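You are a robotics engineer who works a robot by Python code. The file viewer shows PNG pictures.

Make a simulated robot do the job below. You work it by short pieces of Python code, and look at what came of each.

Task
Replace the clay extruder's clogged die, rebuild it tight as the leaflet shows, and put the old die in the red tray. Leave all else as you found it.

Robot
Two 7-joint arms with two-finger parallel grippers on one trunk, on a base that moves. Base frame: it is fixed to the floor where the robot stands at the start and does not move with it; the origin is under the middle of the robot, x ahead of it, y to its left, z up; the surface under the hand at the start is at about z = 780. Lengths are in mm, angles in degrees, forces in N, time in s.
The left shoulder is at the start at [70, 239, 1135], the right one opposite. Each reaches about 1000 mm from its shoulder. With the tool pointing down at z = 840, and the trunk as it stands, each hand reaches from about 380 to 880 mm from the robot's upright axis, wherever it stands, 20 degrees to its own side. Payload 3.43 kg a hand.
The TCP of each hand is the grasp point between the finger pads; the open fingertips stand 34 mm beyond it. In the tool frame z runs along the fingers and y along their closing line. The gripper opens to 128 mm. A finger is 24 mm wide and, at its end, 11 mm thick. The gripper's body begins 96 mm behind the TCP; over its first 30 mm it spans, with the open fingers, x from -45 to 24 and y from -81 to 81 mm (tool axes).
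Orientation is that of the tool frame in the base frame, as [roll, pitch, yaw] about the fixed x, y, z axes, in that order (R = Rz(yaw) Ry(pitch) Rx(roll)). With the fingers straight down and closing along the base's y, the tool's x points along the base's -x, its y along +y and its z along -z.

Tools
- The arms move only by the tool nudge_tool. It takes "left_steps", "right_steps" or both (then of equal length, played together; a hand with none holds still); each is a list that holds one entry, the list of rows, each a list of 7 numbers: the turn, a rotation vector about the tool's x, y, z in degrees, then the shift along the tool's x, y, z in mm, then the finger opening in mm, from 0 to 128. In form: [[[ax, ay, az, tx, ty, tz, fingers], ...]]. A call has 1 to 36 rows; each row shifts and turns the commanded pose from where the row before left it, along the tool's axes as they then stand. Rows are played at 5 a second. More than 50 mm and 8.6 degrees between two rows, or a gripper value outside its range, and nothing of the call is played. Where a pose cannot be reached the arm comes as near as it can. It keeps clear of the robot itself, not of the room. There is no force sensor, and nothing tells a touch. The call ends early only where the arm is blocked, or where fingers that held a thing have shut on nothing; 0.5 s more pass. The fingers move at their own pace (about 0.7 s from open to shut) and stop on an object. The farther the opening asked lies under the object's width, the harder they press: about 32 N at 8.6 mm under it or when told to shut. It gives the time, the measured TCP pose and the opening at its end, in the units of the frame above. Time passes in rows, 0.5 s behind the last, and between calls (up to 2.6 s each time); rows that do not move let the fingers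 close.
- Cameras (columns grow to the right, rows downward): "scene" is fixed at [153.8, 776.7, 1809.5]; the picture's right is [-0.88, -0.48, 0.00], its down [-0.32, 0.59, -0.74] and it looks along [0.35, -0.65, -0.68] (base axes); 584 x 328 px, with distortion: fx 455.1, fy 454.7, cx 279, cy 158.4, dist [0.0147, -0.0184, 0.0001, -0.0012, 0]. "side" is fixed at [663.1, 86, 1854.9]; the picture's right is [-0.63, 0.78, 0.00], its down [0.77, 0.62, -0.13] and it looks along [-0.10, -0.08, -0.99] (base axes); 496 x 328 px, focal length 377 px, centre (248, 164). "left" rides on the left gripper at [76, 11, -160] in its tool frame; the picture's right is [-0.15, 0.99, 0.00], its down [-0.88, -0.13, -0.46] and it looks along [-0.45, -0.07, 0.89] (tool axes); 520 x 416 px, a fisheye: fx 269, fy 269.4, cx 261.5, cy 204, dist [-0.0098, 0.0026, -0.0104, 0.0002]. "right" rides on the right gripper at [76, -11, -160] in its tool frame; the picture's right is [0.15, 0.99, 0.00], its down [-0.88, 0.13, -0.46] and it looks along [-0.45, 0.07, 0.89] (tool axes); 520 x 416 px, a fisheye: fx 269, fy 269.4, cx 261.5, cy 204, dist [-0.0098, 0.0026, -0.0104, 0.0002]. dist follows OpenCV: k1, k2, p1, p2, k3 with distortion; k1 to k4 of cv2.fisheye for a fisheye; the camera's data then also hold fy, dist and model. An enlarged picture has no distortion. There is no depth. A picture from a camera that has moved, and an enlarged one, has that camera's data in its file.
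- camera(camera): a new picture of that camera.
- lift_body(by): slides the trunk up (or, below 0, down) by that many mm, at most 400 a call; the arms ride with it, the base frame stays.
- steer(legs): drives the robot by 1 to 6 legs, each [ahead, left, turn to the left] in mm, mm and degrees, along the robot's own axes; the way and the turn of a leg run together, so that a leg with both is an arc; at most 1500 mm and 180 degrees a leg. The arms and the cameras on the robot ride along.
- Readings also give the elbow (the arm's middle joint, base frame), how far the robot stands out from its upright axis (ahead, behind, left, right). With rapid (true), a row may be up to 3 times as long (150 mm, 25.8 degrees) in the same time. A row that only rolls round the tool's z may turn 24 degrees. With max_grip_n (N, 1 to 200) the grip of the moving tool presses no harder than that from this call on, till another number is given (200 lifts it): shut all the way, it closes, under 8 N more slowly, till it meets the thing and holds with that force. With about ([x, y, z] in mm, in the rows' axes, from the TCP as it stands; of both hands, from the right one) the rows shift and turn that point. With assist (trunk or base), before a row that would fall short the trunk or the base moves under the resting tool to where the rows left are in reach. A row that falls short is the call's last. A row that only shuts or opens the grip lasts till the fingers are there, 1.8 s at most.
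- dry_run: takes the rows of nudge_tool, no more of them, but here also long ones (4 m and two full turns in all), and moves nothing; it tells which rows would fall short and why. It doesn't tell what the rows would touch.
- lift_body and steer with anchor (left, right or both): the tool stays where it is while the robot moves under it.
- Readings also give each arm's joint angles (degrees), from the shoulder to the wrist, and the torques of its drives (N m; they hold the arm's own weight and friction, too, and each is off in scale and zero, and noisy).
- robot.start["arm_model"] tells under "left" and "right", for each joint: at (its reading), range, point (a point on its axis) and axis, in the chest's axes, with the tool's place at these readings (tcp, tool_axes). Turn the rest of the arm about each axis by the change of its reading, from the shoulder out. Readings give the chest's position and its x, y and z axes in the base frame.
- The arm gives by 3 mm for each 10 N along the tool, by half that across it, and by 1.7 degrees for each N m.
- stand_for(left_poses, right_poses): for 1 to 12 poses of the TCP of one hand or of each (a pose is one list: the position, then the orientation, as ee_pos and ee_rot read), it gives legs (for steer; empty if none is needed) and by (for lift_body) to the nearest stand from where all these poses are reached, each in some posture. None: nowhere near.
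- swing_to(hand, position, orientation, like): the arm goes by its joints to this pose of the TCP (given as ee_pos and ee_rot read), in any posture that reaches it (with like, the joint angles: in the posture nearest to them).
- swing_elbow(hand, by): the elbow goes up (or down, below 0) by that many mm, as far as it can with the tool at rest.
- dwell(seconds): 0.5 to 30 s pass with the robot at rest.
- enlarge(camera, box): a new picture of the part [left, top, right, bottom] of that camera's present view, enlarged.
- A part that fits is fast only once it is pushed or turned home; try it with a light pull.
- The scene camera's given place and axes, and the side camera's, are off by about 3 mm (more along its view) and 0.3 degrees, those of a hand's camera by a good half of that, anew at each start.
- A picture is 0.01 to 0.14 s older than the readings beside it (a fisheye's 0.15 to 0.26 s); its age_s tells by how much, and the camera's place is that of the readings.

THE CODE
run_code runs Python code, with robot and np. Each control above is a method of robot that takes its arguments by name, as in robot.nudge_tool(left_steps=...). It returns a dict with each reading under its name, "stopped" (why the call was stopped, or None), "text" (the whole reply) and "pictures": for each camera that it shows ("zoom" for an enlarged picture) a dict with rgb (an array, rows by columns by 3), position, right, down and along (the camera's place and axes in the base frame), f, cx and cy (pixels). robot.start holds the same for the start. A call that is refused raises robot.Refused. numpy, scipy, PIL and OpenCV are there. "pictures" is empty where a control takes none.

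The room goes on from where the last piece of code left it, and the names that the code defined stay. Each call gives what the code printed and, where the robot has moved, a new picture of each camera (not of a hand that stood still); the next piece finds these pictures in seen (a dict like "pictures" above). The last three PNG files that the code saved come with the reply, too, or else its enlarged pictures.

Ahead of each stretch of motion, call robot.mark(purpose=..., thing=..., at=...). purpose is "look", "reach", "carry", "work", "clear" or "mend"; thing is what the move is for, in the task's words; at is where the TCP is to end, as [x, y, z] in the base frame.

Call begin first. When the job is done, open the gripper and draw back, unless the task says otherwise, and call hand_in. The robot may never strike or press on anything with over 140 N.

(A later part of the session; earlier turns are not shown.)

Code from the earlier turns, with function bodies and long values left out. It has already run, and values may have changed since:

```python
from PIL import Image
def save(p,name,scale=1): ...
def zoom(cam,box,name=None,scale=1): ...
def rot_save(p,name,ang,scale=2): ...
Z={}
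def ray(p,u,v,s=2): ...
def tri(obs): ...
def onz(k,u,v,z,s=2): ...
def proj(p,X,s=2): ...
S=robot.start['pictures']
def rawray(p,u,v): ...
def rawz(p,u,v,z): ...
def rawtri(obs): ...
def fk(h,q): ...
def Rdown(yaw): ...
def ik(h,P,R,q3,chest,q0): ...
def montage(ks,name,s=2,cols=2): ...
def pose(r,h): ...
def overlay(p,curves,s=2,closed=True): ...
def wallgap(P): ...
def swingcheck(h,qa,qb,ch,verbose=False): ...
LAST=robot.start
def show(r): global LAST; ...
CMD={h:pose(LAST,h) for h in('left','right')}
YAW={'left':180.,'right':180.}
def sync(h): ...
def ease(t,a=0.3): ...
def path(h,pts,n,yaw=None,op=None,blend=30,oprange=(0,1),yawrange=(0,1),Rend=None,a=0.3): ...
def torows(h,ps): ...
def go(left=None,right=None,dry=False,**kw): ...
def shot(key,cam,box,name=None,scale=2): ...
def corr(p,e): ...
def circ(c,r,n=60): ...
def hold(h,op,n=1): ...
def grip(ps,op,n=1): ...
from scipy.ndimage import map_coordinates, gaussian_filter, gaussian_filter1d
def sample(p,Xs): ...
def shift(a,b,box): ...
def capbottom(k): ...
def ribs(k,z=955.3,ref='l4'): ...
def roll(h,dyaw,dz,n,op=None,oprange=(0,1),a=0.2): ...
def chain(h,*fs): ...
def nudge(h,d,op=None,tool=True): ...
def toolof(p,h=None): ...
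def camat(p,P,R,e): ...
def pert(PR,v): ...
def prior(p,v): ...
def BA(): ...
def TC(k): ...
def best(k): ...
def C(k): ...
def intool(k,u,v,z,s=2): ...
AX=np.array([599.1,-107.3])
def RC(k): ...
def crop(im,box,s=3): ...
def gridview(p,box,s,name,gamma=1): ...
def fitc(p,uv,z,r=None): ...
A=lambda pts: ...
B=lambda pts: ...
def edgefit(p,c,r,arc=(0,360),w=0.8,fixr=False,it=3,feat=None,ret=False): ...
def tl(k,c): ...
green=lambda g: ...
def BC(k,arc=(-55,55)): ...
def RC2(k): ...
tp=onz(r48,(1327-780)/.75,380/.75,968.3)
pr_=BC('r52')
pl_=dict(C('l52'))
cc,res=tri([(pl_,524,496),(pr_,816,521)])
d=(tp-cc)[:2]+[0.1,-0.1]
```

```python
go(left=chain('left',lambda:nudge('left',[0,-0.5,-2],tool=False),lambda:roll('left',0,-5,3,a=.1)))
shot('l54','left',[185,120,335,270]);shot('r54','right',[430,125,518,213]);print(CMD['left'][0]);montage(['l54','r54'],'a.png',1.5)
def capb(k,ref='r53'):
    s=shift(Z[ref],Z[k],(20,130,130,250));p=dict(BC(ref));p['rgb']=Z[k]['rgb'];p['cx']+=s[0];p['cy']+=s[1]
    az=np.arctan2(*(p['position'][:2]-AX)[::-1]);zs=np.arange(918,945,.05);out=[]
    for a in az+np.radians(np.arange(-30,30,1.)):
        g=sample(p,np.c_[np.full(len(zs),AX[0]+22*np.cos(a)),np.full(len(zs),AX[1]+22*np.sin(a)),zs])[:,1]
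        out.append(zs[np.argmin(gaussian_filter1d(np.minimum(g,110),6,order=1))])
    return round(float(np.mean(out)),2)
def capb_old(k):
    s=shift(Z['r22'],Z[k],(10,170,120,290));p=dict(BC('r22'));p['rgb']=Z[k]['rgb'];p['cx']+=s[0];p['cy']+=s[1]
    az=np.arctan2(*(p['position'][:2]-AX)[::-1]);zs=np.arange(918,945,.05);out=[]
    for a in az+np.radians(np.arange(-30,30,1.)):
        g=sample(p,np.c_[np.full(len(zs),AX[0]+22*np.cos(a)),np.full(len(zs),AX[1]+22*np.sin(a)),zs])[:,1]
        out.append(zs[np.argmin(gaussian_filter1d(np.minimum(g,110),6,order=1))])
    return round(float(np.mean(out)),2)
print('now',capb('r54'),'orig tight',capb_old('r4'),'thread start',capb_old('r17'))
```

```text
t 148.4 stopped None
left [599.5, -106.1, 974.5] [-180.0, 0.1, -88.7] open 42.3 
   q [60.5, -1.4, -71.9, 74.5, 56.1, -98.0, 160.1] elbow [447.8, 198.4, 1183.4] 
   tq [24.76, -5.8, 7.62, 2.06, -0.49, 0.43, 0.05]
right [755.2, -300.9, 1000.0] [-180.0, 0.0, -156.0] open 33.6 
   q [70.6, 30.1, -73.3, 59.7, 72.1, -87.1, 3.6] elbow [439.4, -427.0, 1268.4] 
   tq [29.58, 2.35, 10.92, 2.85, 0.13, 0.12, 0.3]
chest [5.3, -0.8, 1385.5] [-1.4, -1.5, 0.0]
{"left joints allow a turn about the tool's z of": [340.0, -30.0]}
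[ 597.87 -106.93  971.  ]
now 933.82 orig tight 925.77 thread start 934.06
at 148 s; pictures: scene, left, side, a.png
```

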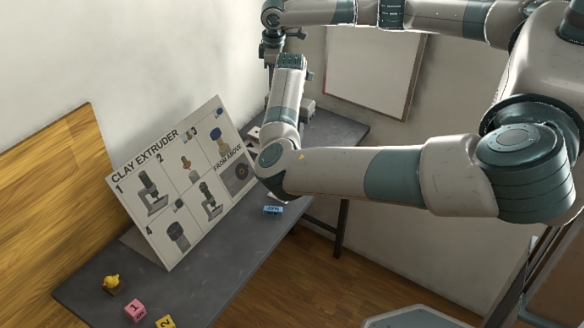

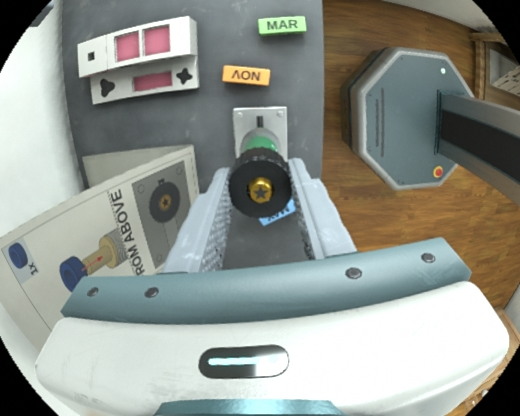

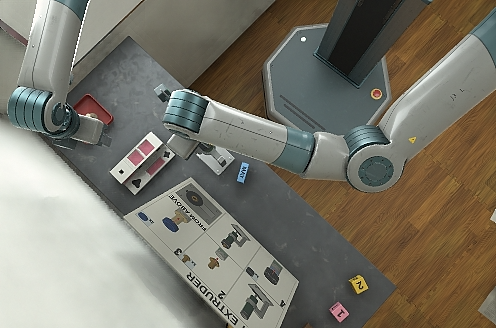

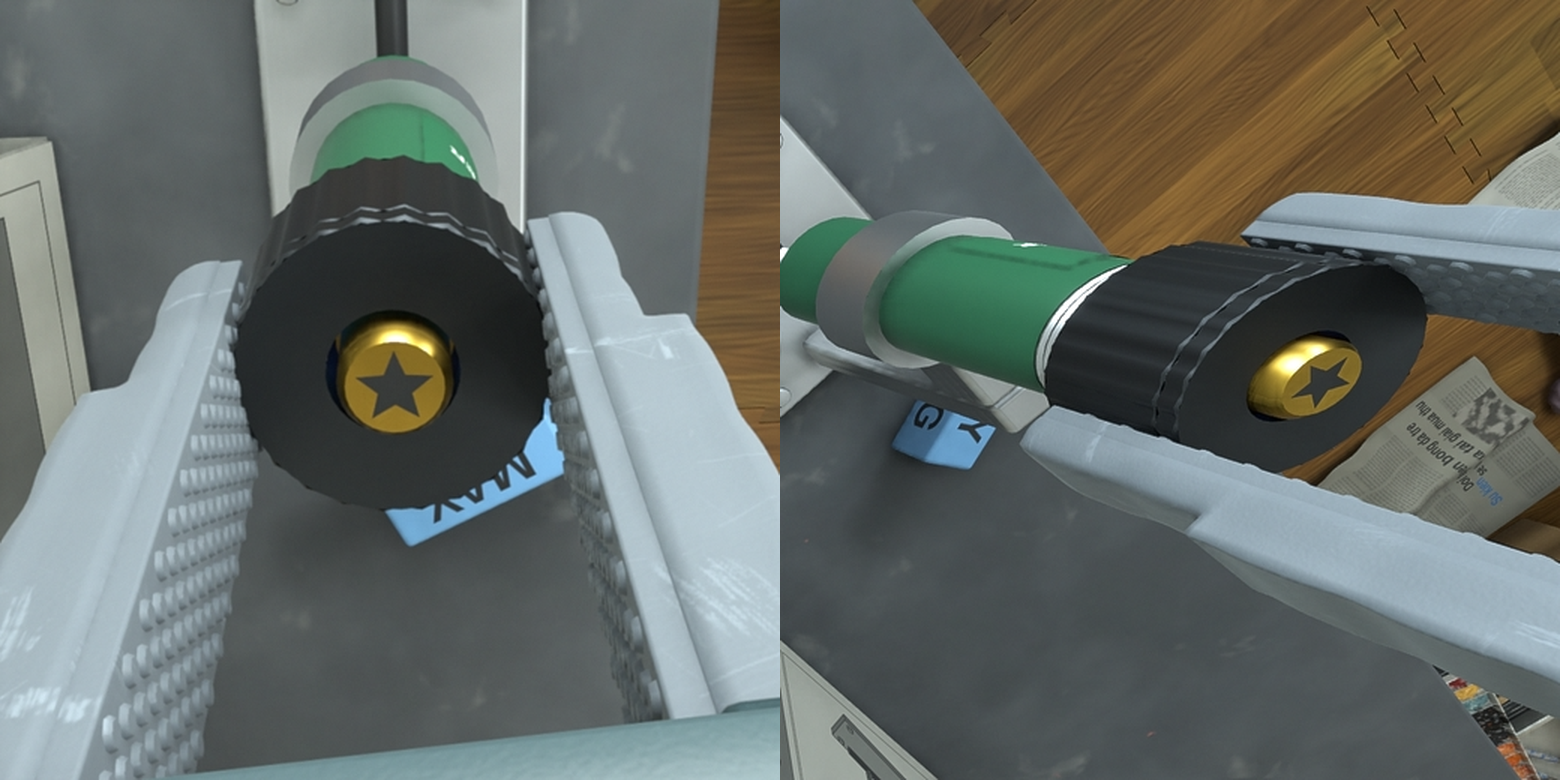

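```python
robot.mark(purpose='work',thing='extruder cap',at=[*AX,971])
pl=roll('left',-330,-1.3,21,a=0.15)
t=go(left=pl,dry=True)
if 'every row' in t:
    go(left=pl);TURN=330
    shot('l55','left',[185,120,335,270]);shot('r55','right',[430,125,518,213]);print(CMD['left'][0],capb('r55'));montage(['l55','r55'],'a.png',1.5)
```

```text
left_steps 21 max rot 18.4874 max shift 0.0728
every row is in reach
t 153.0 stopped None
left [597.1, -106.3, 972.5] [179.8, 0.2, -58.0] open 42.3 
   q [78.2, -0.2, -100.5, 74.5, 81.1, -77.0, -161.1] elbow [489.3, 206.2, 1295.7] 
   tq [26.18, -3.01, 7.83, -2.17, -0.48, 0.03, 0.12]
right [755.6, -301.0, 999.5] [179.9, 0.0, -156.0] open 33.6 
   q [70.6, 30.1, -73.3, 59.6, 72.1, -87.1, 3.5] elbow [439.4, -427.0, 1268.4] 
   tq [29.83, 3.3, 11.19, 2.9, 0.11, 0.0, 0.39]
chest [5.8, -1.1, 1385.5] [-1.4, -1.5, 0.0]
{"left joints allow a turn about the tool's z of": [10.0, -360.0]}
[ 597.87 -106.93  969.7 ] 931.89
at 153 s; pictures: scene, left, side, a.png
```

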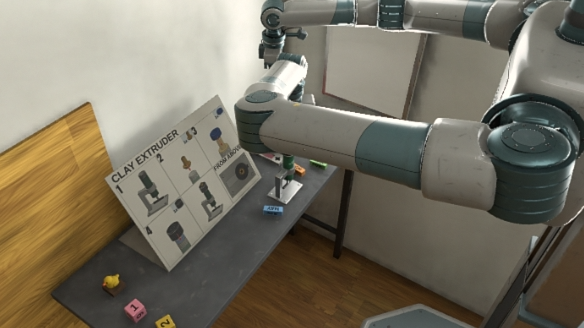

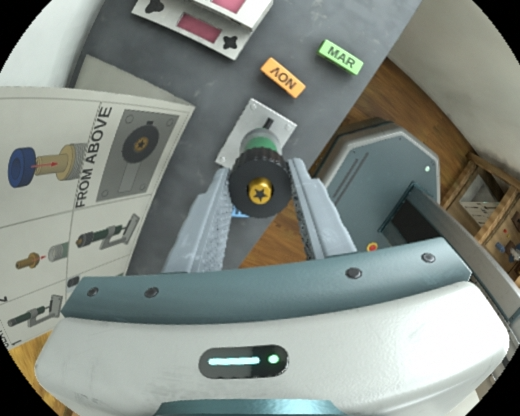

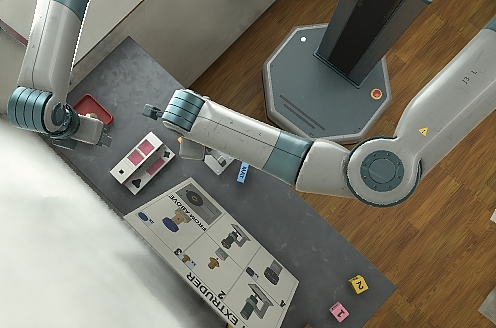

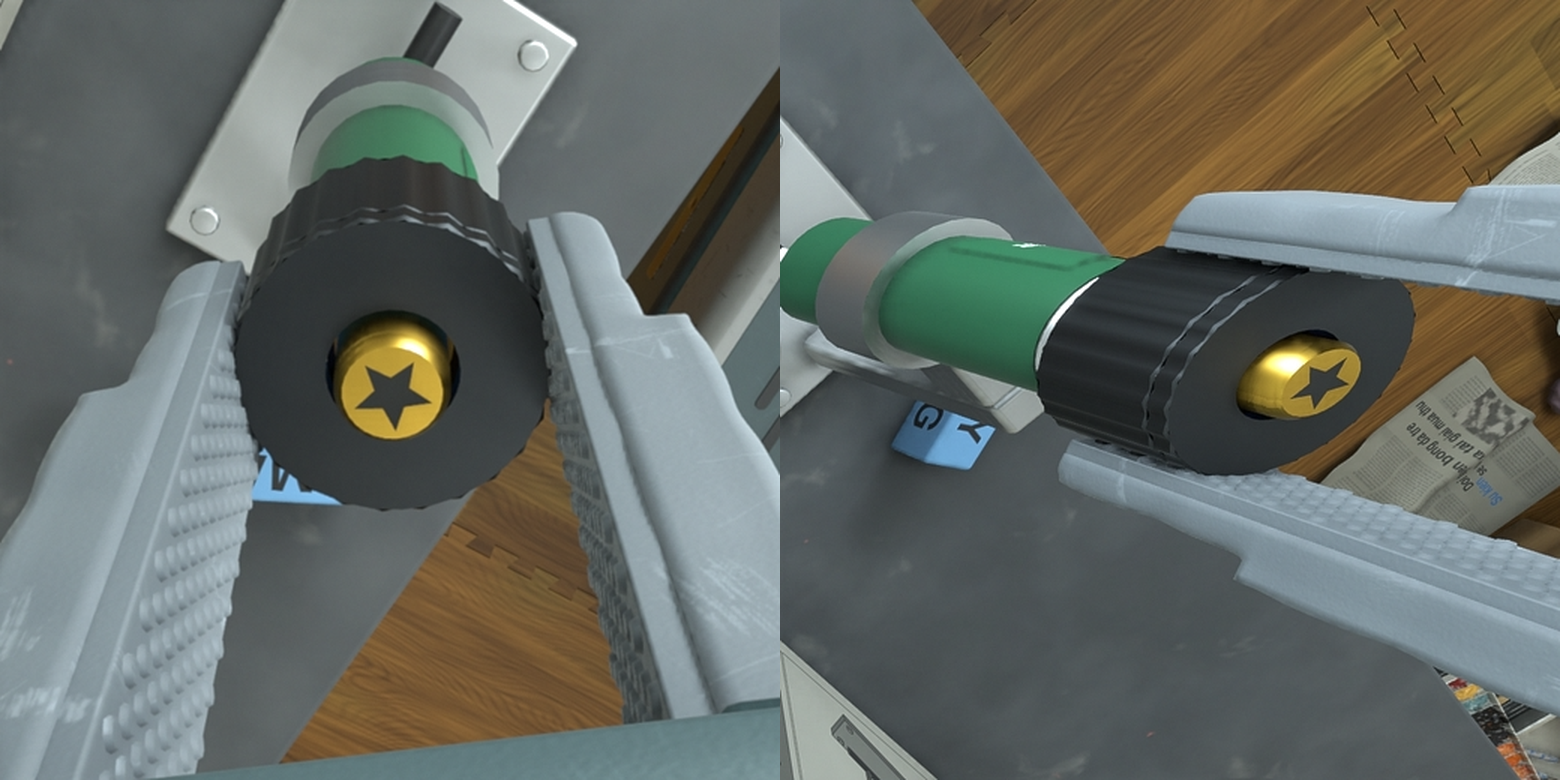

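```python
for i in(56,57):
    robot.mark(purpose='work',thing='extruder cap',at=[*AX,float(CMD['left'][0][2]-1.8)])
    pl=chain('left',lambda:hold('left',55),lambda:roll('left',330,0,17,a=0.15))
    r=go(left=pl)
    if r['stopped']: break
    r=go(left=chain('left',lambda:hold('left',0),lambda:roll('left',-330,-1.8,19,a=0.15)));TURN+=330
    shot(f'l{i}','left',[185,120,335,270]);shot(f'r{i}','right',[430,125,518,213]);print(TURN,CMD['left'][0],capb(f'r{i}'))
    if r['stopped'] or not 41<r['left_opening']<44: break
montage([k for k in['l56','r56','l57','r57'] if k in Z],'a.png',1.5)
```

```text
t 157.5 stopped None
left [599.1, -105.2, 971.0] [-180.0, 0.1, -88.0] open 55.1 
   q [61.2, -1.1, -73.5, 74.6, 57.2, -96.8, 161.2] elbow [449.8, 202.7, 1187.9] 
   tq [27.44, -6.72, 8.29, 4.84, -0.28, -0.22, 0.16]
right [754.7, -301.5, 999.4] [179.9, -0.1, -156.0] open 33.6 
   q [70.7, 30.1, -73.3, 59.8, 72.2, -87.2, 3.6] elbow [439.4, -427.0, 1268.4] 
   tq [30.65, 3.45, 11.33, 3.15, 0.17, 0.03, 0.36]
chest [6.3, -0.9, 1383.7] [-1.4, -1.5, 0.0]
{"left joints allow a turn about the tool's z of": [340.0, -30.0]}
t 162.2 stopped None
left [599.2, -107.0, 967.9] [-180.0, 0.2, -58.4] open 42.1 
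   q [78.5, -0.5, -101.5, 74.1, 81.7, -76.2, -161.5] elbow [486.1, 203.4, 1294.2] 
   tq [28.25, -2.5, 8.95, -2.32, -0.98, 0.22, 0.11]
right [754.3, -301.6, 999.8] [179.9, 0.0, -156.0] open 33.6 
   q [70.7, 30.1, -73.3, 59.7, 72.2, -87.2, 3.6] elbow [439.4, -427.0, 1268.4] 
   tq [30.33, 2.4, 11.22, 2.52, 0.16, 0.07, 0.28]
chest [6.3, -1.9, 1383.3] [-1.4, -1.5, 0.0]
{"left joints allow a turn about the tool's z of": [10.0, -360.0]}
660 [ 597.87 -106.93  967.9 ] 929.52
t 166.6 stopped None
left [599.3, -107.2, 967.5] [179.9, -0.1, -88.1] open 55.1 
   q [60.8, -1.2, -73.2, 74.1, 57.0, -96.5, 160.8] elbow [449.6, 199.7, 1184.4] 
   tq [27.04, -7.66, 8.6, 4.21, -0.29, -0.16, 0.23]
right [754.8, -301.7, 999.4] [179.9, 0.0, -156.0] open 33.6 
   q [70.7, 30.1, -73.3, 59.8, 72.2, -87.1, 3.6] elbow [439.4, -427.0, 1268.4] 
   tq [30.07, 2.73, 11.09, 2.65, 0.14, 0.01, 0.42]
chest [8.1, -1.6, 1384.5] [-1.4, -1.5, 0.0]
{"left joints allow a turn about the tool's z of": [340.0, -30.0]}
t 171.3 stopped None
left [598.9, -106.2, 965.1] [179.9, 0.0, -58.2] open 41.6 
   q [78.5, -0.3, -101.8, 74.3, 81.6, -75.5, -161.3] elbow [487.1, 203.6, 1291.5] 
   tq [30.35, -1.25, 8.84, -1.45, -0.49, -1.07, 0.04]
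right [754.8, -301.9, 999.4] [179.9, 0.0, -156.0] open 33.6 
   q [70.7, 30.1, -73.3, 59.8, 72.1, -87.2, 3.7] elbow [439.4, -427.0, 1268.4] 
   tq [29.45, 2.89, 11.2, 3.01, 0.15, 0.04, 0.41]
chest [8.1, -2.1, 1384.2] [-1.4, -1.5, 0.0]
{"left joints allow a turn about the tool's z of": [10.0, -360.0]}
990 [ 597.87 -106.93  966.1 ] 928.22
at 171 s; pictures: scene, left, side, a.png
```

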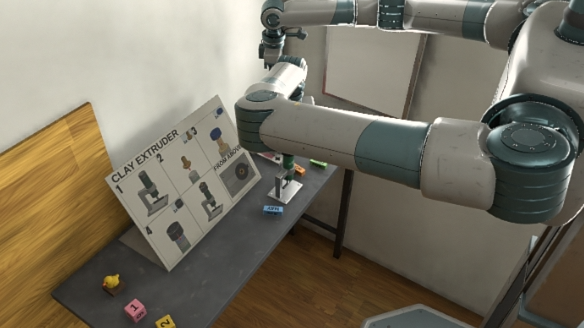

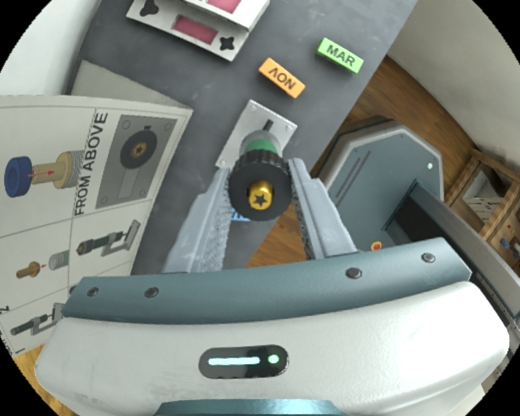

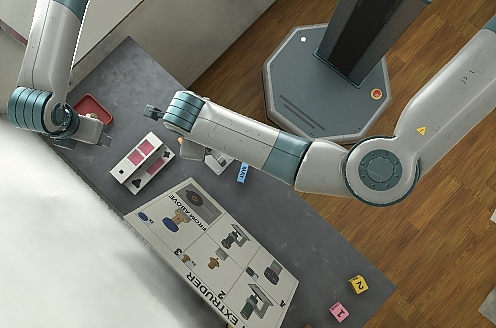

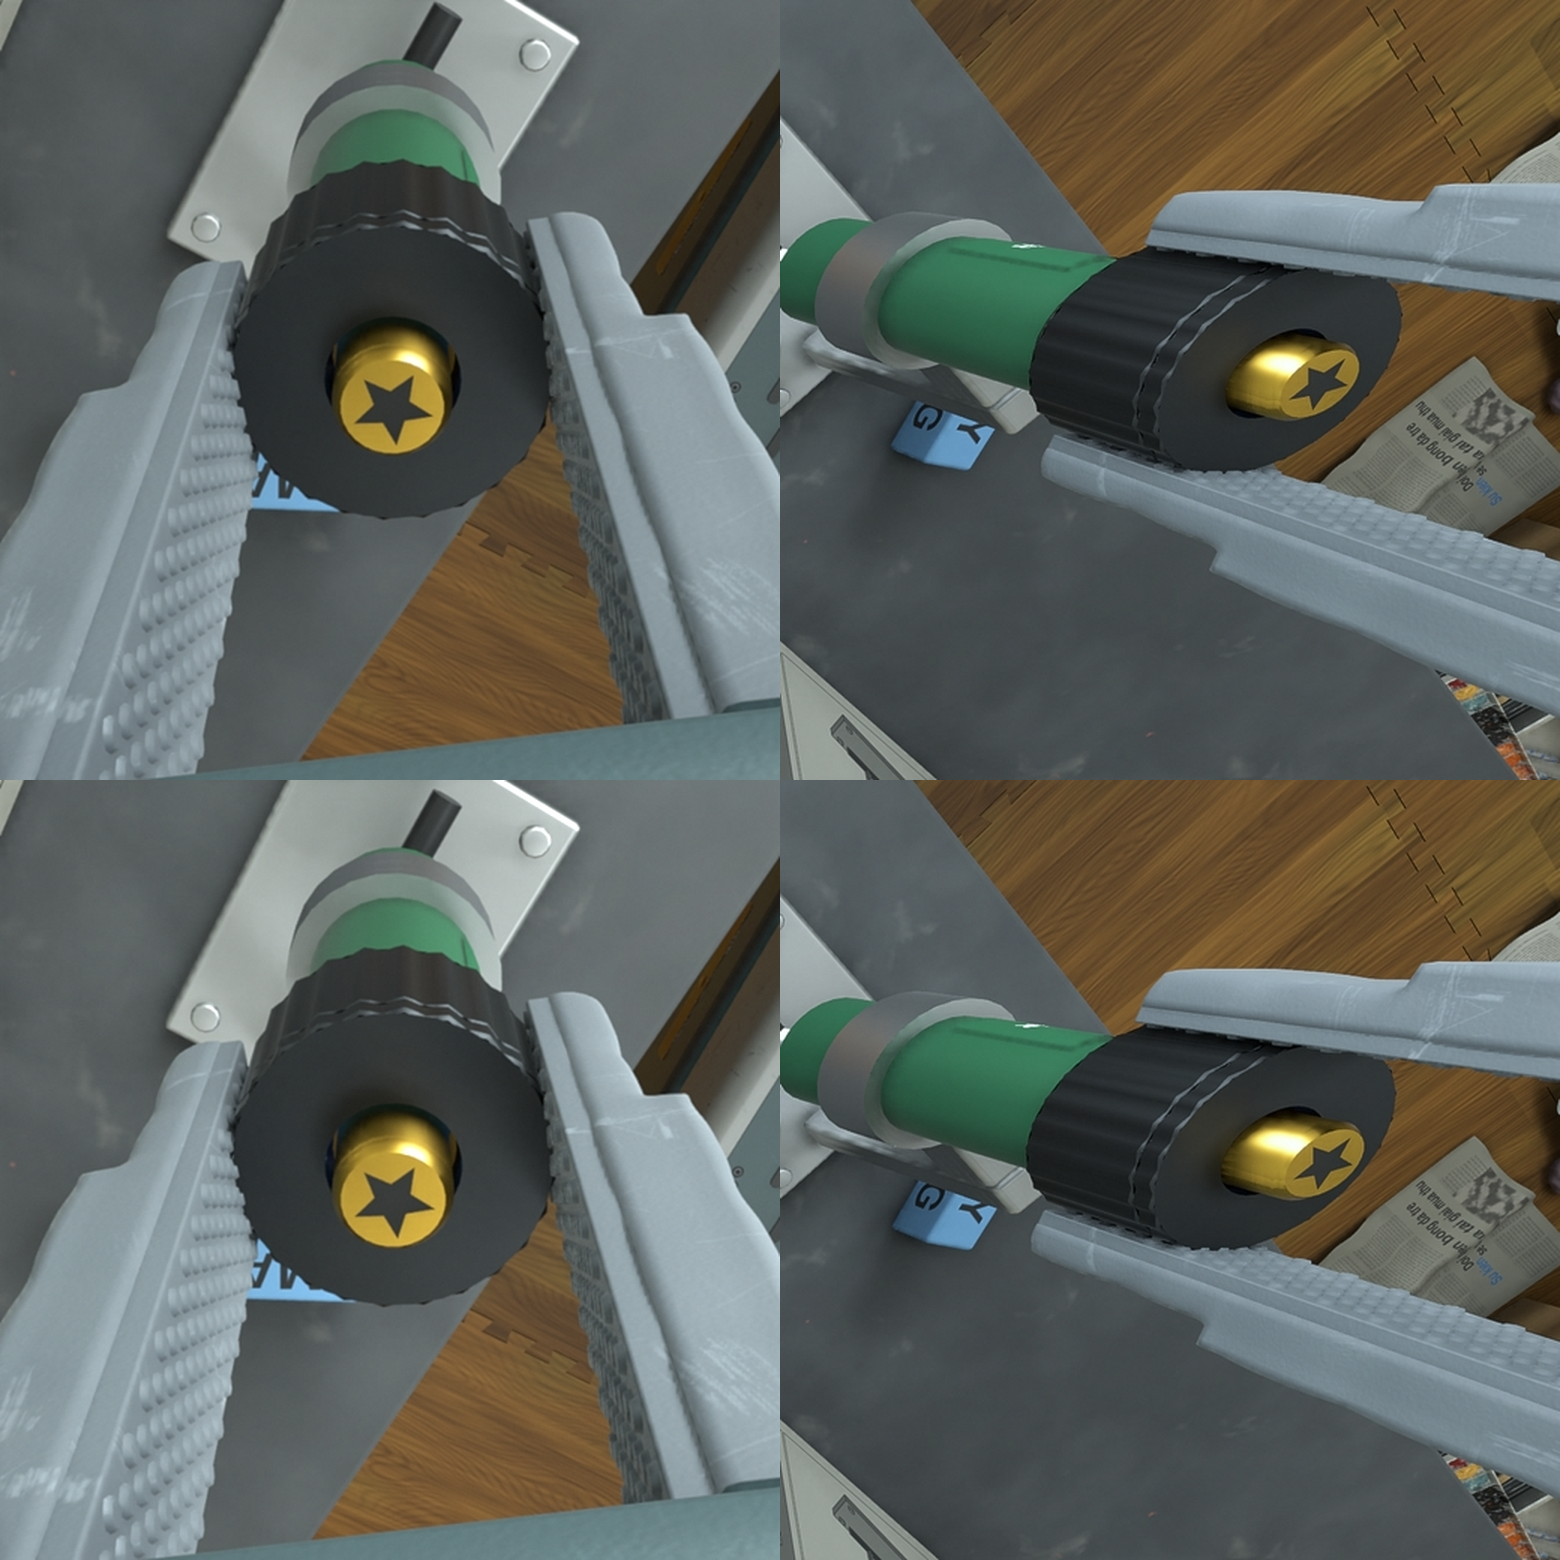

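```python
robot.mark(purpose='work',thing='extruder cap',at=[*AX,964])
r=go(left=chain('left',lambda:hold('left',55),lambda:roll('left',330,-0.4,17,a=0.15)))
if not r['stopped']:
    r=go(left=chain('left',lambda:hold('left',0),lambda:roll('left',-330,-1.8,20,a=0.15)));TURN+=330
    shot('l58','left',[185,120,335,270]);shot('r58','right',[430,125,518,213]);print(TURN,CMD['left'][0],capb('r58'))
    montage(['l58','r58'],'a.png',1.5)
```

```text
t 175.8 stopped None
left [599.4, -107.5, 965.9] [179.8, 0.1, -88.2] open 54.9 
   q [61.3, -1.1, -73.9, 74.1, 57.6, -96.3, 161.1] elbow [446.0, 202.6, 1184.1] 
   tq [26.74, -6.18, 7.75, 4.4, -0.17, -0.09, 0.05]
right [754.8, -301.8, 999.5] [179.9, 0.0, -156.0] open 33.6 
   q [70.7, 30.2, -73.3, 59.9, 72.2, -87.2, 3.7] elbow [438.8, -429.5, 1265.0] 
   tq [30.0, 2.47, 10.62, 2.83, 0.15, -0.03, 0.42]
chest [6.3, -2.2, 1382.7] [-1.4, -1.5, 0.0]
{"left joints allow a turn about the tool's z of": [340.0, -30.0]}
t 180.7 stopped None
left [598.5, -106.5, 963.6] [180.0, 0.1, -58.1] open 42.1 
   q [78.4, -0.4, -102.0, 74.1, 81.7, -75.5, -161.3] elbow [489.0, 206.7, 1290.7] 
   tq [29.07, -1.98, 8.62, -3.42, -0.92, -1.2, -0.03]
right [754.5, -302.0, 999.5] [179.9, 0.0, -156.0] open 33.6 
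   q [70.7, 30.1, -73.3, 59.8, 72.1, -87.1, 3.6] elbow [435.8, -426.5, 1267.3] 
   tq [30.07, 2.41, 11.09, 2.66, 0.13, 0.02, 0.27]
chest [6.9, -2.3, 1384.5] [-1.4, -1.5, 0.0]
{"left joints allow a turn about the tool's z of": [10.0, -360.0]}
1320 [ 597.87 -106.93  963.9 ] 926.29
at 181 s; pictures: scene, side, a.png
```

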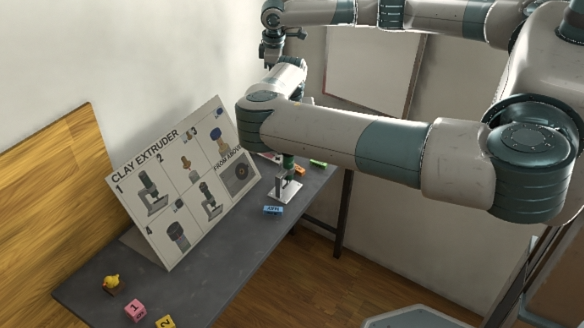

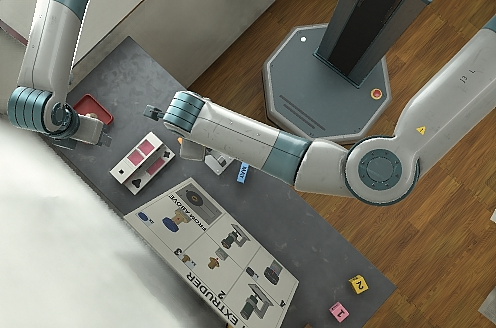

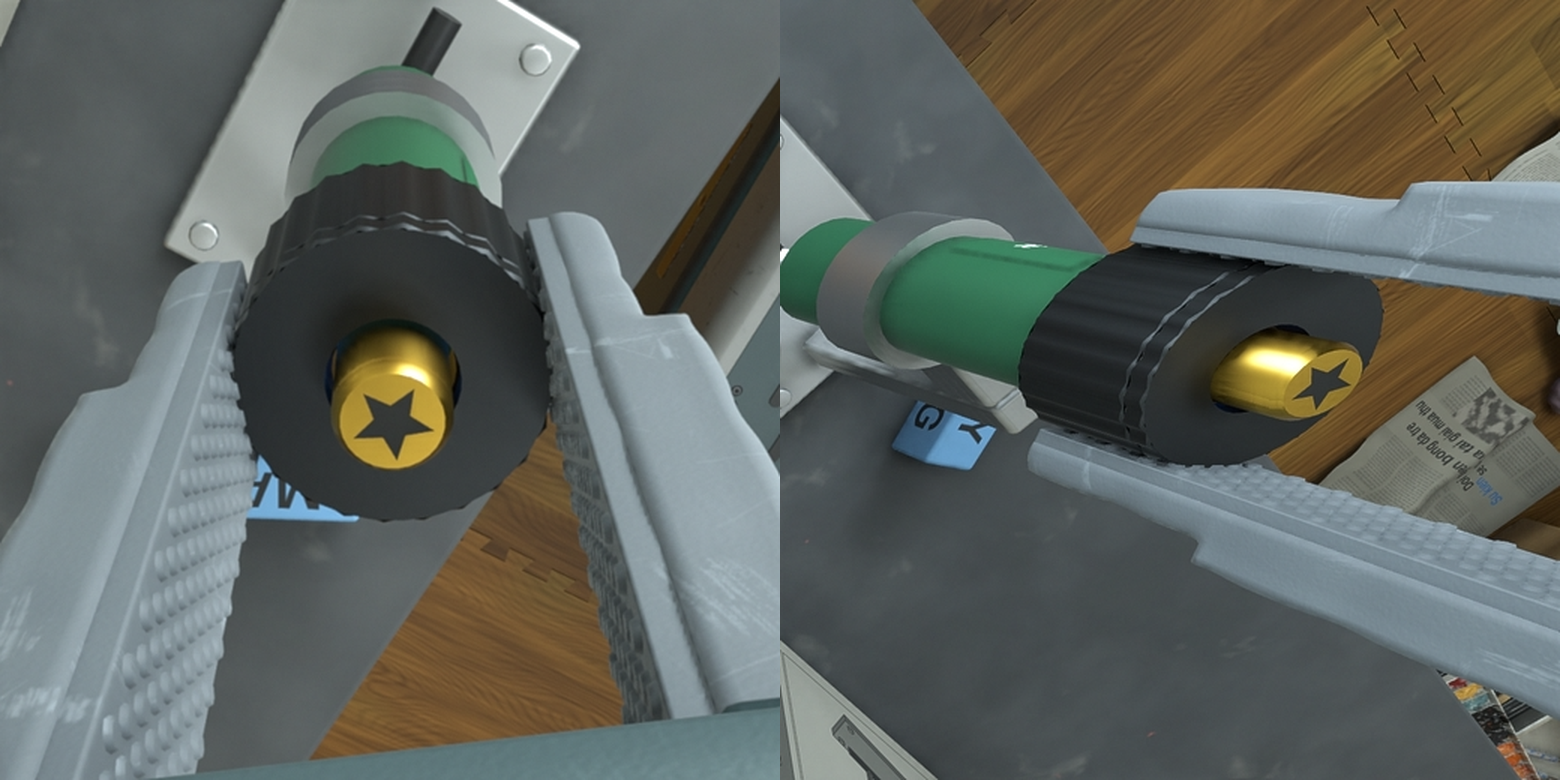

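```python
import io,contextlib
def quiet(**k):
    with contextlib.redirect_stdout(io.StringIO()): return go(**k)
robot.mark(purpose='work',thing='extruder cap',at=[*AX,963])
r=quiet(left=chain('left',lambda:hold('left',55),lambda:roll('left',240,-0.4,13,a=0.15)))
r=quiet(left=chain('left',lambda:hold('left',0),lambda:roll('left',-90,-0.5,7,a=0.2)));TURN+=90
def rep(r): print(TURN,r['stopped'],'lag',round((r['left_ee_rot'][2]-YAW['left']+180)%360-180,1),'tq7',r['left_joint torques'][6],'open',r['left_opening'],r['left_ee_pos'])
rep(r);shot('l59','left',[185,120,335,270])
for i in range(9):
    if r['stopped'] or r['left_joint torques'][6]<-0.3: break
    r=quiet(left=roll('left',-12,-0.07,2,a=.1));TURN+=12;rep(r)
shot('l60','left',[185,120,335,270]);shot('r60','right',[430,125,518,213]);print(capb('r60'))
montage(['l60','r60'],'a.png',1.5);Image.fromarray(np.vstack([ribs('l59'),ribs('l60')])).save('b.png')
```

```text
1410 None lag -0.2 tq7 0.12 open 41.9 [597.4, -108.3, 963.4]
1422 None lag 0.1 tq7 0.03 open 41.9 [597.3, -108.3, 963.4]
1434 None lag -0.1 tq7 0.03 open 41.9 [597.2, -108.3, 963.3]
1446 None lag 0.2 tq7 -0.03 open 41.9 [597.0, -108.2, 963.3]
1458 None lag 0.7 tq7 -0.55 open 41.9 [597.1, -107.9, 963.2]
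921.31
at 190 s; pictures: scene, left, side, a.png, b.png
```

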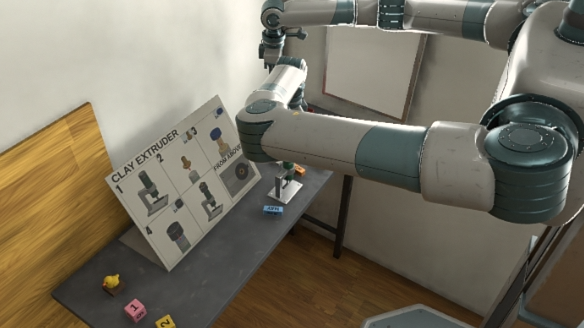

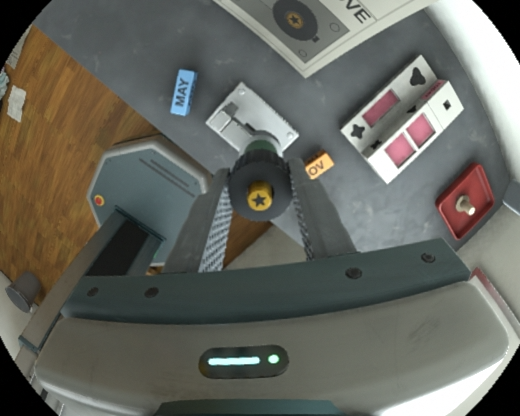

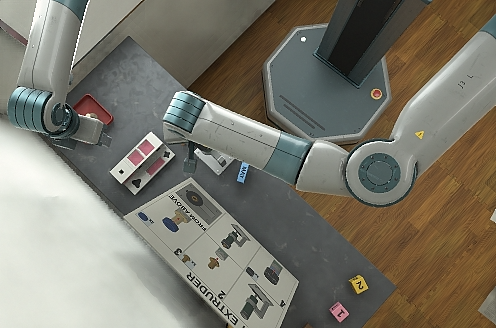

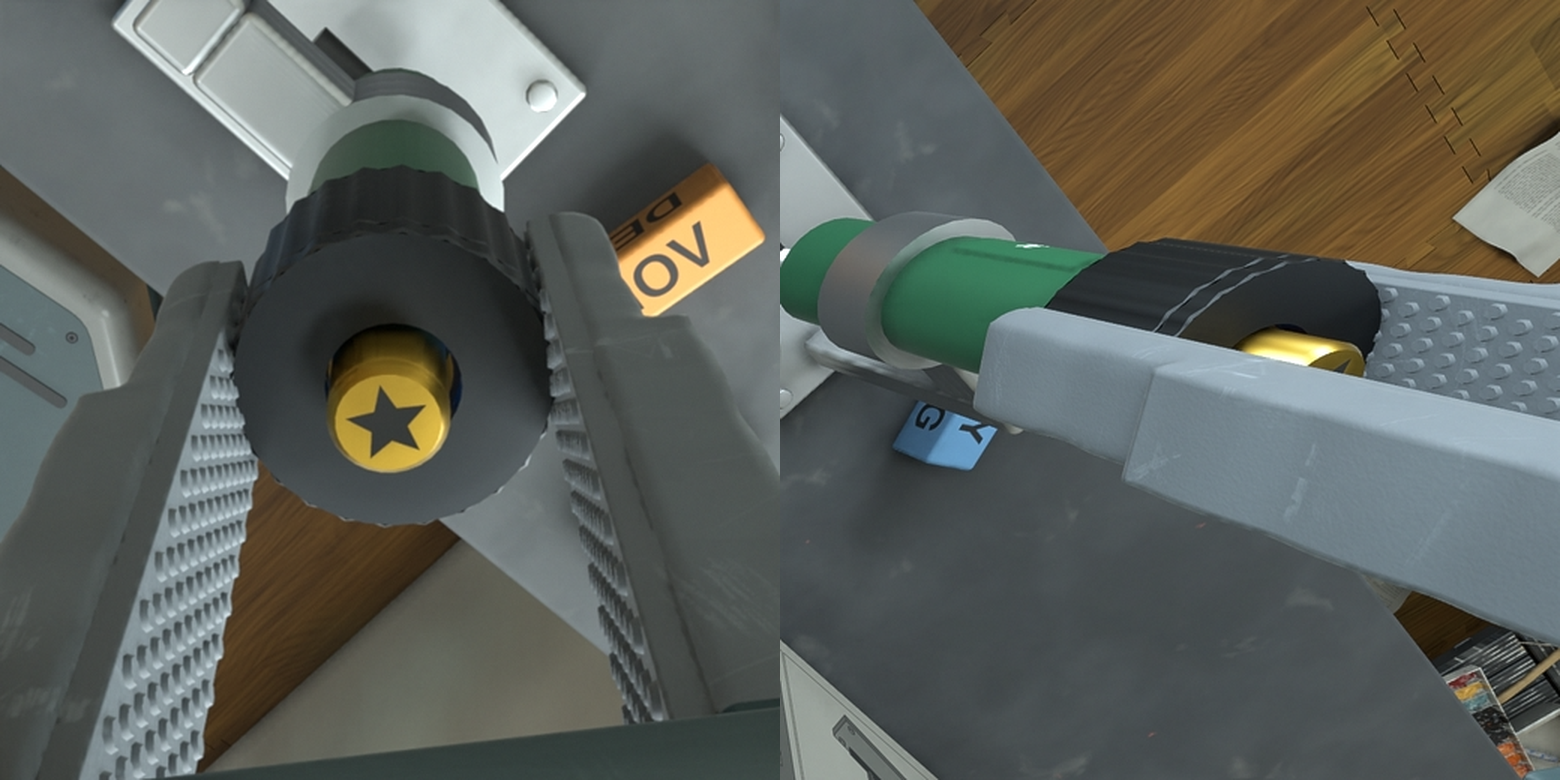

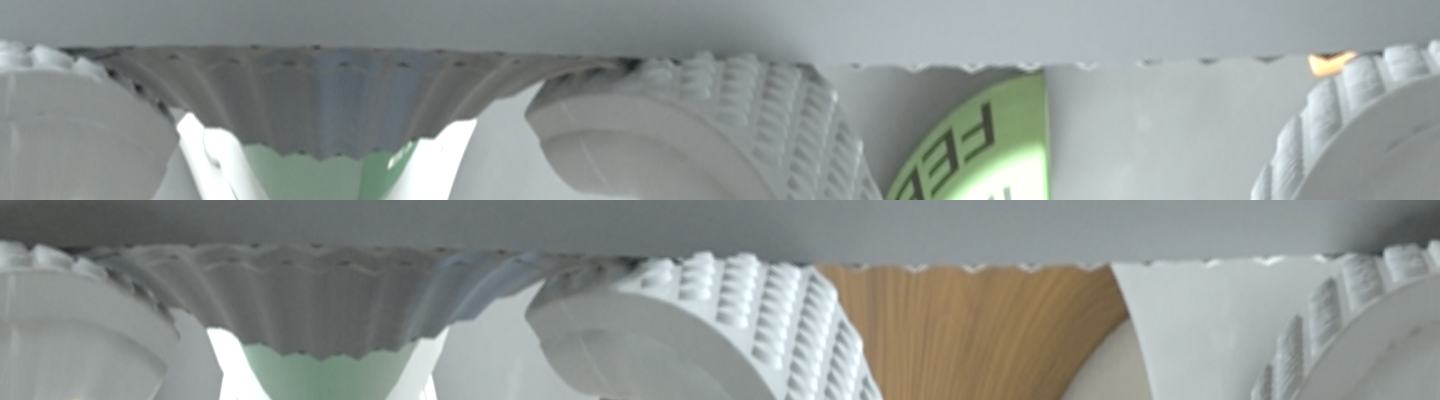

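```python
ks=['l60']
for i in range(2):
    r=quiet(left=roll('left',-4,0,1));TURN+=4;rep(r)
    shot(f'l61{i}','left',[185,120,335,270]);shot(f'r61{i}','right',[430,125,518,213]);ks.append(f'l61{i}')
    if r['stopped'] or r['left_joint torques'][6]<-1.2: break
Image.fromarray(np.vstack([ribs(k) for k in ks])).save('b.png')
def ribphase(k):
    g=ribs(k).astype(float)[:,:,1];seg=g[45:85,860:1100];e=np.argmax(abs(gaussian_filter(ribs(k).astype(float)[45:85,860:1100,0]-ribs(k).astype(float)[45:85,860:1100,2],1.2,order=(1,0))),0).astype(float)
    e-=np.polyval(np.polyfit(np.arange(240),e,2),np.arange(240))
    return np.degrees(np.angle((e*np.exp(2j*np.pi*np.arange(240)/60)).sum()))/24
print([round(ribphase(k),1) for k in ks])
```

```text
1462 None lag 1.2 tq7 -0.7 open 41.9 [599.7, -108.0, 962.7]
1466 None lag 1.4 tq7 -0.73 open 42.4 [600.9, -107.4, 963.7]
[np.float64(-1.8), np.float64(0.1), np.float64(2.6)]
at 192 s; pictures: scene, left, side, b.png
```

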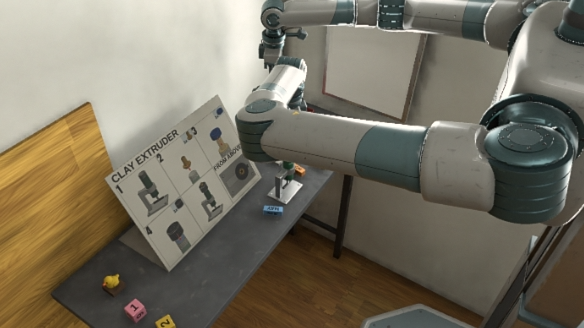

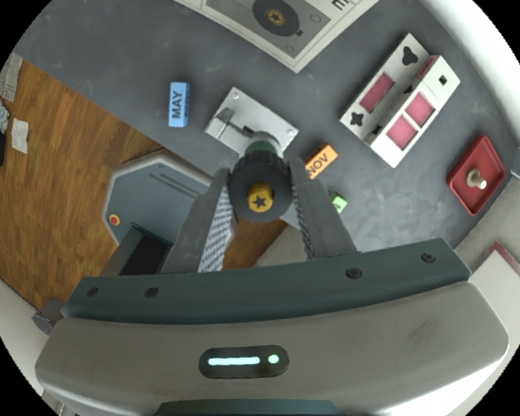

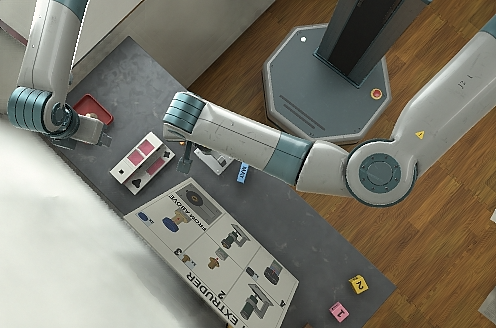

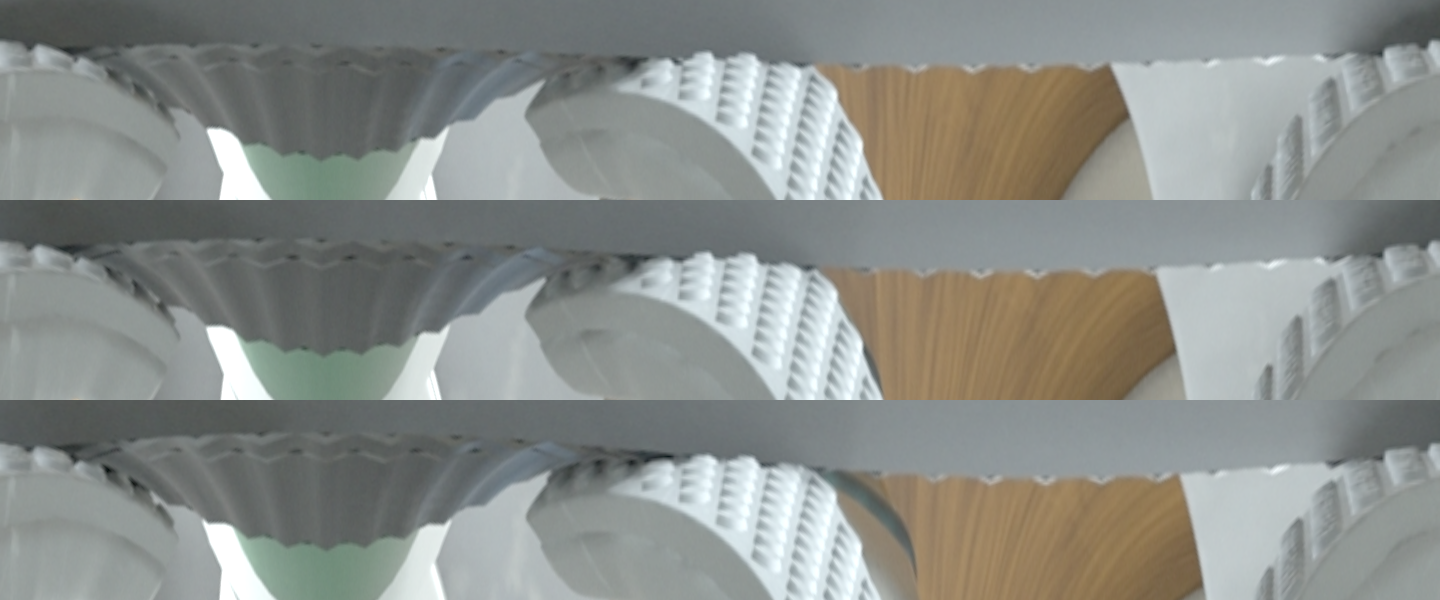

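```python
def unroll(k,ref='r53'):
    s=shift(Z[ref],Z[k],(20,130,110,250));p=dict(BC(ref));p['rgb']=Z[k]['rgb'];p['cx']+=s[0];p['cy']+=s[1]
    az=np.arctan2(*(p['position'][:2]-AX)[::-1]);a=az+np.radians(np.arange(-85,5,.1));zs=np.arange(960,920,-.16)
    Xs=np.stack([np.broadcast_to(AX[0]+22*np.cos(a),(len(zs),len(a))),np.broadcast_to(AX[1]+22*np.sin(a),(len(zs),len(a))),np.broadcast_to(zs[:,None],(len(zs),len(a)))],-1)
    return np.clip((sample(p,Xs)/255)**.6*380,0,255).astype('uint8')
U=[unroll(k) for k in('r58','r60','r610','r611')]
Image.fromarray(np.vstack(U)).save('a.png')
for i in(2,3): print(shift({'rgb':U[i-1]},{'rgb':U[i]},(150,15,550,90))*[.1,.16])
```

```text
[-3.16  0.15]
[-0.9  -0.03]
at 192 s; pictures: a.png
```

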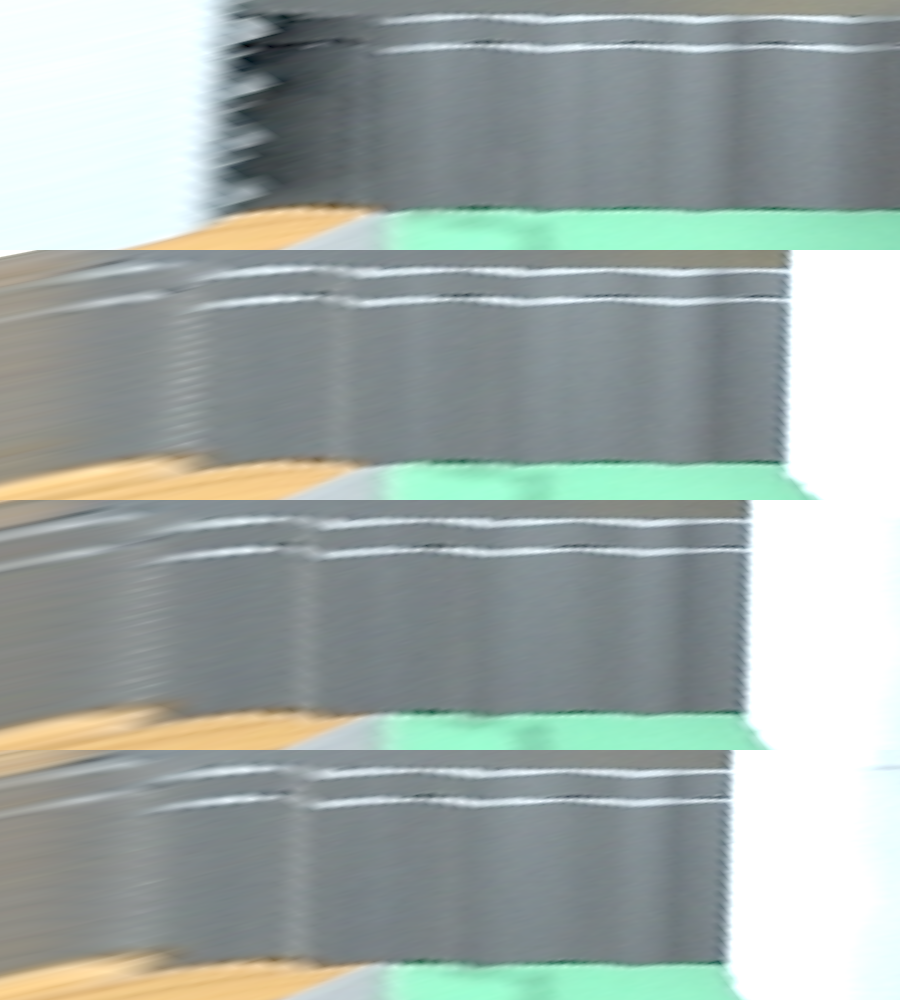

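```python
r=quiet(left=roll('left',-7,0,2,a=.1),max_grip_n=200);TURN+=7;rep(r)
shot('l62','left',[185,120,335,270]);shot('r62','right',[430,125,518,213])
U=[unroll(k) for k in('r611','r62')];Image.fromarray(np.vstack(U)).save('a.png')
print(shift({'rgb':U[0]},{'rgb':U[1]},(150,15,550,90))*[.1,.16]);montage(['l611','l62'],'b.png',1.2)
```

```text
1473 None lag 1.5 tq7 -0.68 open 43.3 [600.9, -106.6, 962.2]
[-1.56  0.24]
at 193 s; pictures: scene, left, side, a.png, b.png
```

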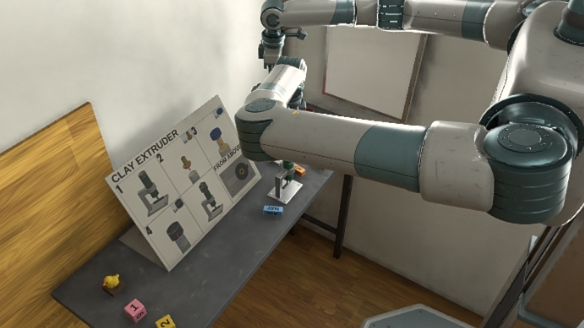

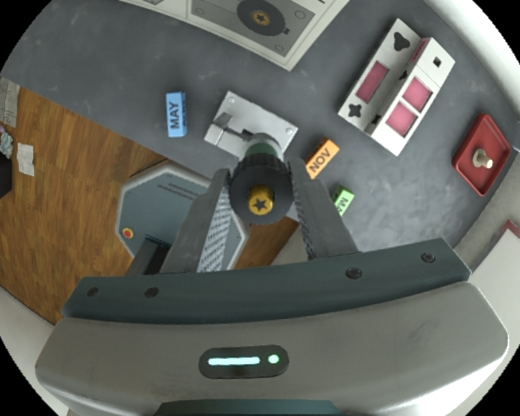

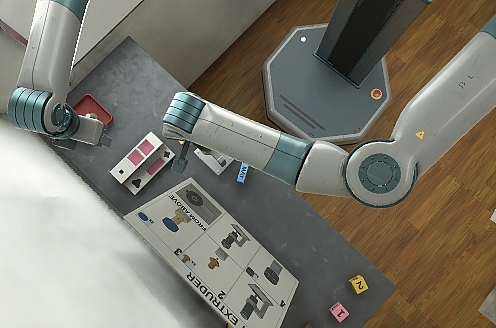

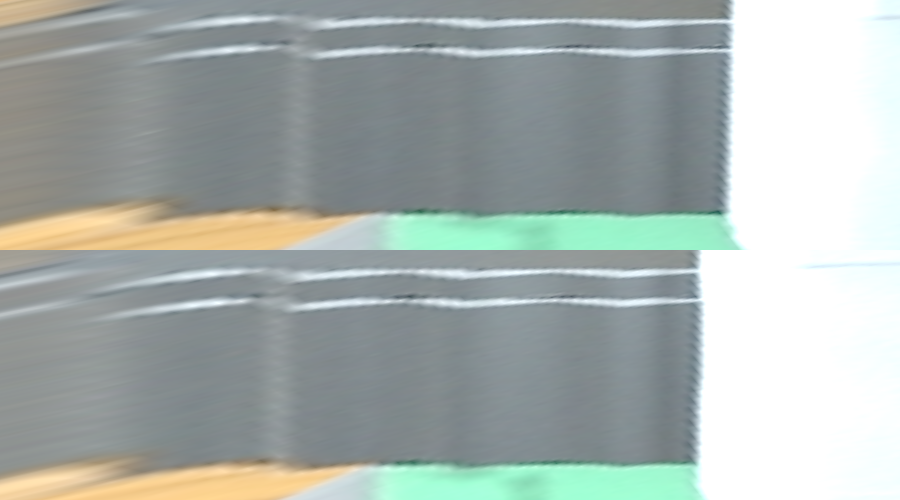

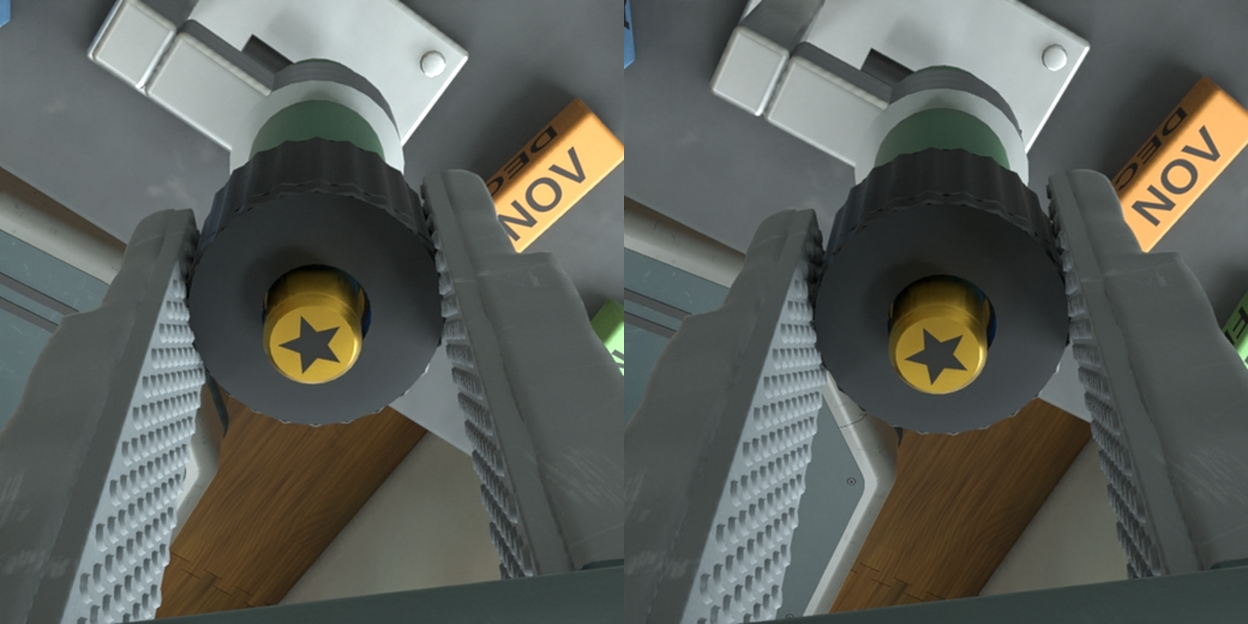

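```python
robot.mark(purpose='clear',thing='extruder cap',at=[605,110,1030])
P0=CMD['left'][0]
pl=chain('left',lambda:hold('left',66),lambda:path('left',[[P0[0],P0[1],1042],[605,110,1030]],13,op=100,blend=20,oprange=(.3,.9)))
t=go(left=pl,dry=True)
for p in pl[:8]: print(p[0])
if 'every row' in t:
    go(left=pl)
    shot('r63','right',[430,125,518,213],'a.png');print(capb('r63'))
    shot('sc63','scene',[240,135,340,210]);shot('s63','side',[165,122,248,177])
    montage(['s_cap','sc_cap','s63','sc63'],'b.png',1.5)
    a=robot.camera(camera='side')['pictures']['side'];montage([S['side'],a],'c.png',1.8)
```

```text
left_steps 14 max rot 0.0 max shift 31.715709167855604
every row is in reach
[ 597.87 -106.93  962.72]
[ 597.87 -106.93  966.79]
[ 597.87 -106.93  978.98]
[ 597.87 -106.93  999.32]
[ 597.88 -106.41 1027.71]
[ 598.7   -81.48 1040.59]
[ 599.74  -49.83 1038.84]
[ 600.78  -18.18 1037.09]
t 196.4 stopped None
left [606.6, 112.2, 1030.2] [-179.9, -0.2, 28.8] open 100.3 
   q [82.2, 28.3, -96.5, 97.8, 81.3, -80.8, -80.6] elbow [459.2, 415.1, 1325.6] 
   tq [26.83, -1.52, 10.62, -1.26, -0.22, -0.25, 0.12]
right [754.7, -301.1, 999.7] [-180.0, -0.1, -156.0] open 33.6 
   q [70.7, 30.2, -73.3, 59.8, 72.2, -87.2, 3.6] elbow [438.3, -430.3, 1264.9] 
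   tq [30.29, 2.91, 11.08, 2.8, 0.17, 0.01, 0.34]
chest [7.6, 0.2, 1383.9] [-1.4, -1.5, 0.0]
{"left joints allow a turn about the tool's z of": [90.0, -260.0]}
925.4
at 196 s; pictures: scene, left, side, a.png, b.png, c.png
```

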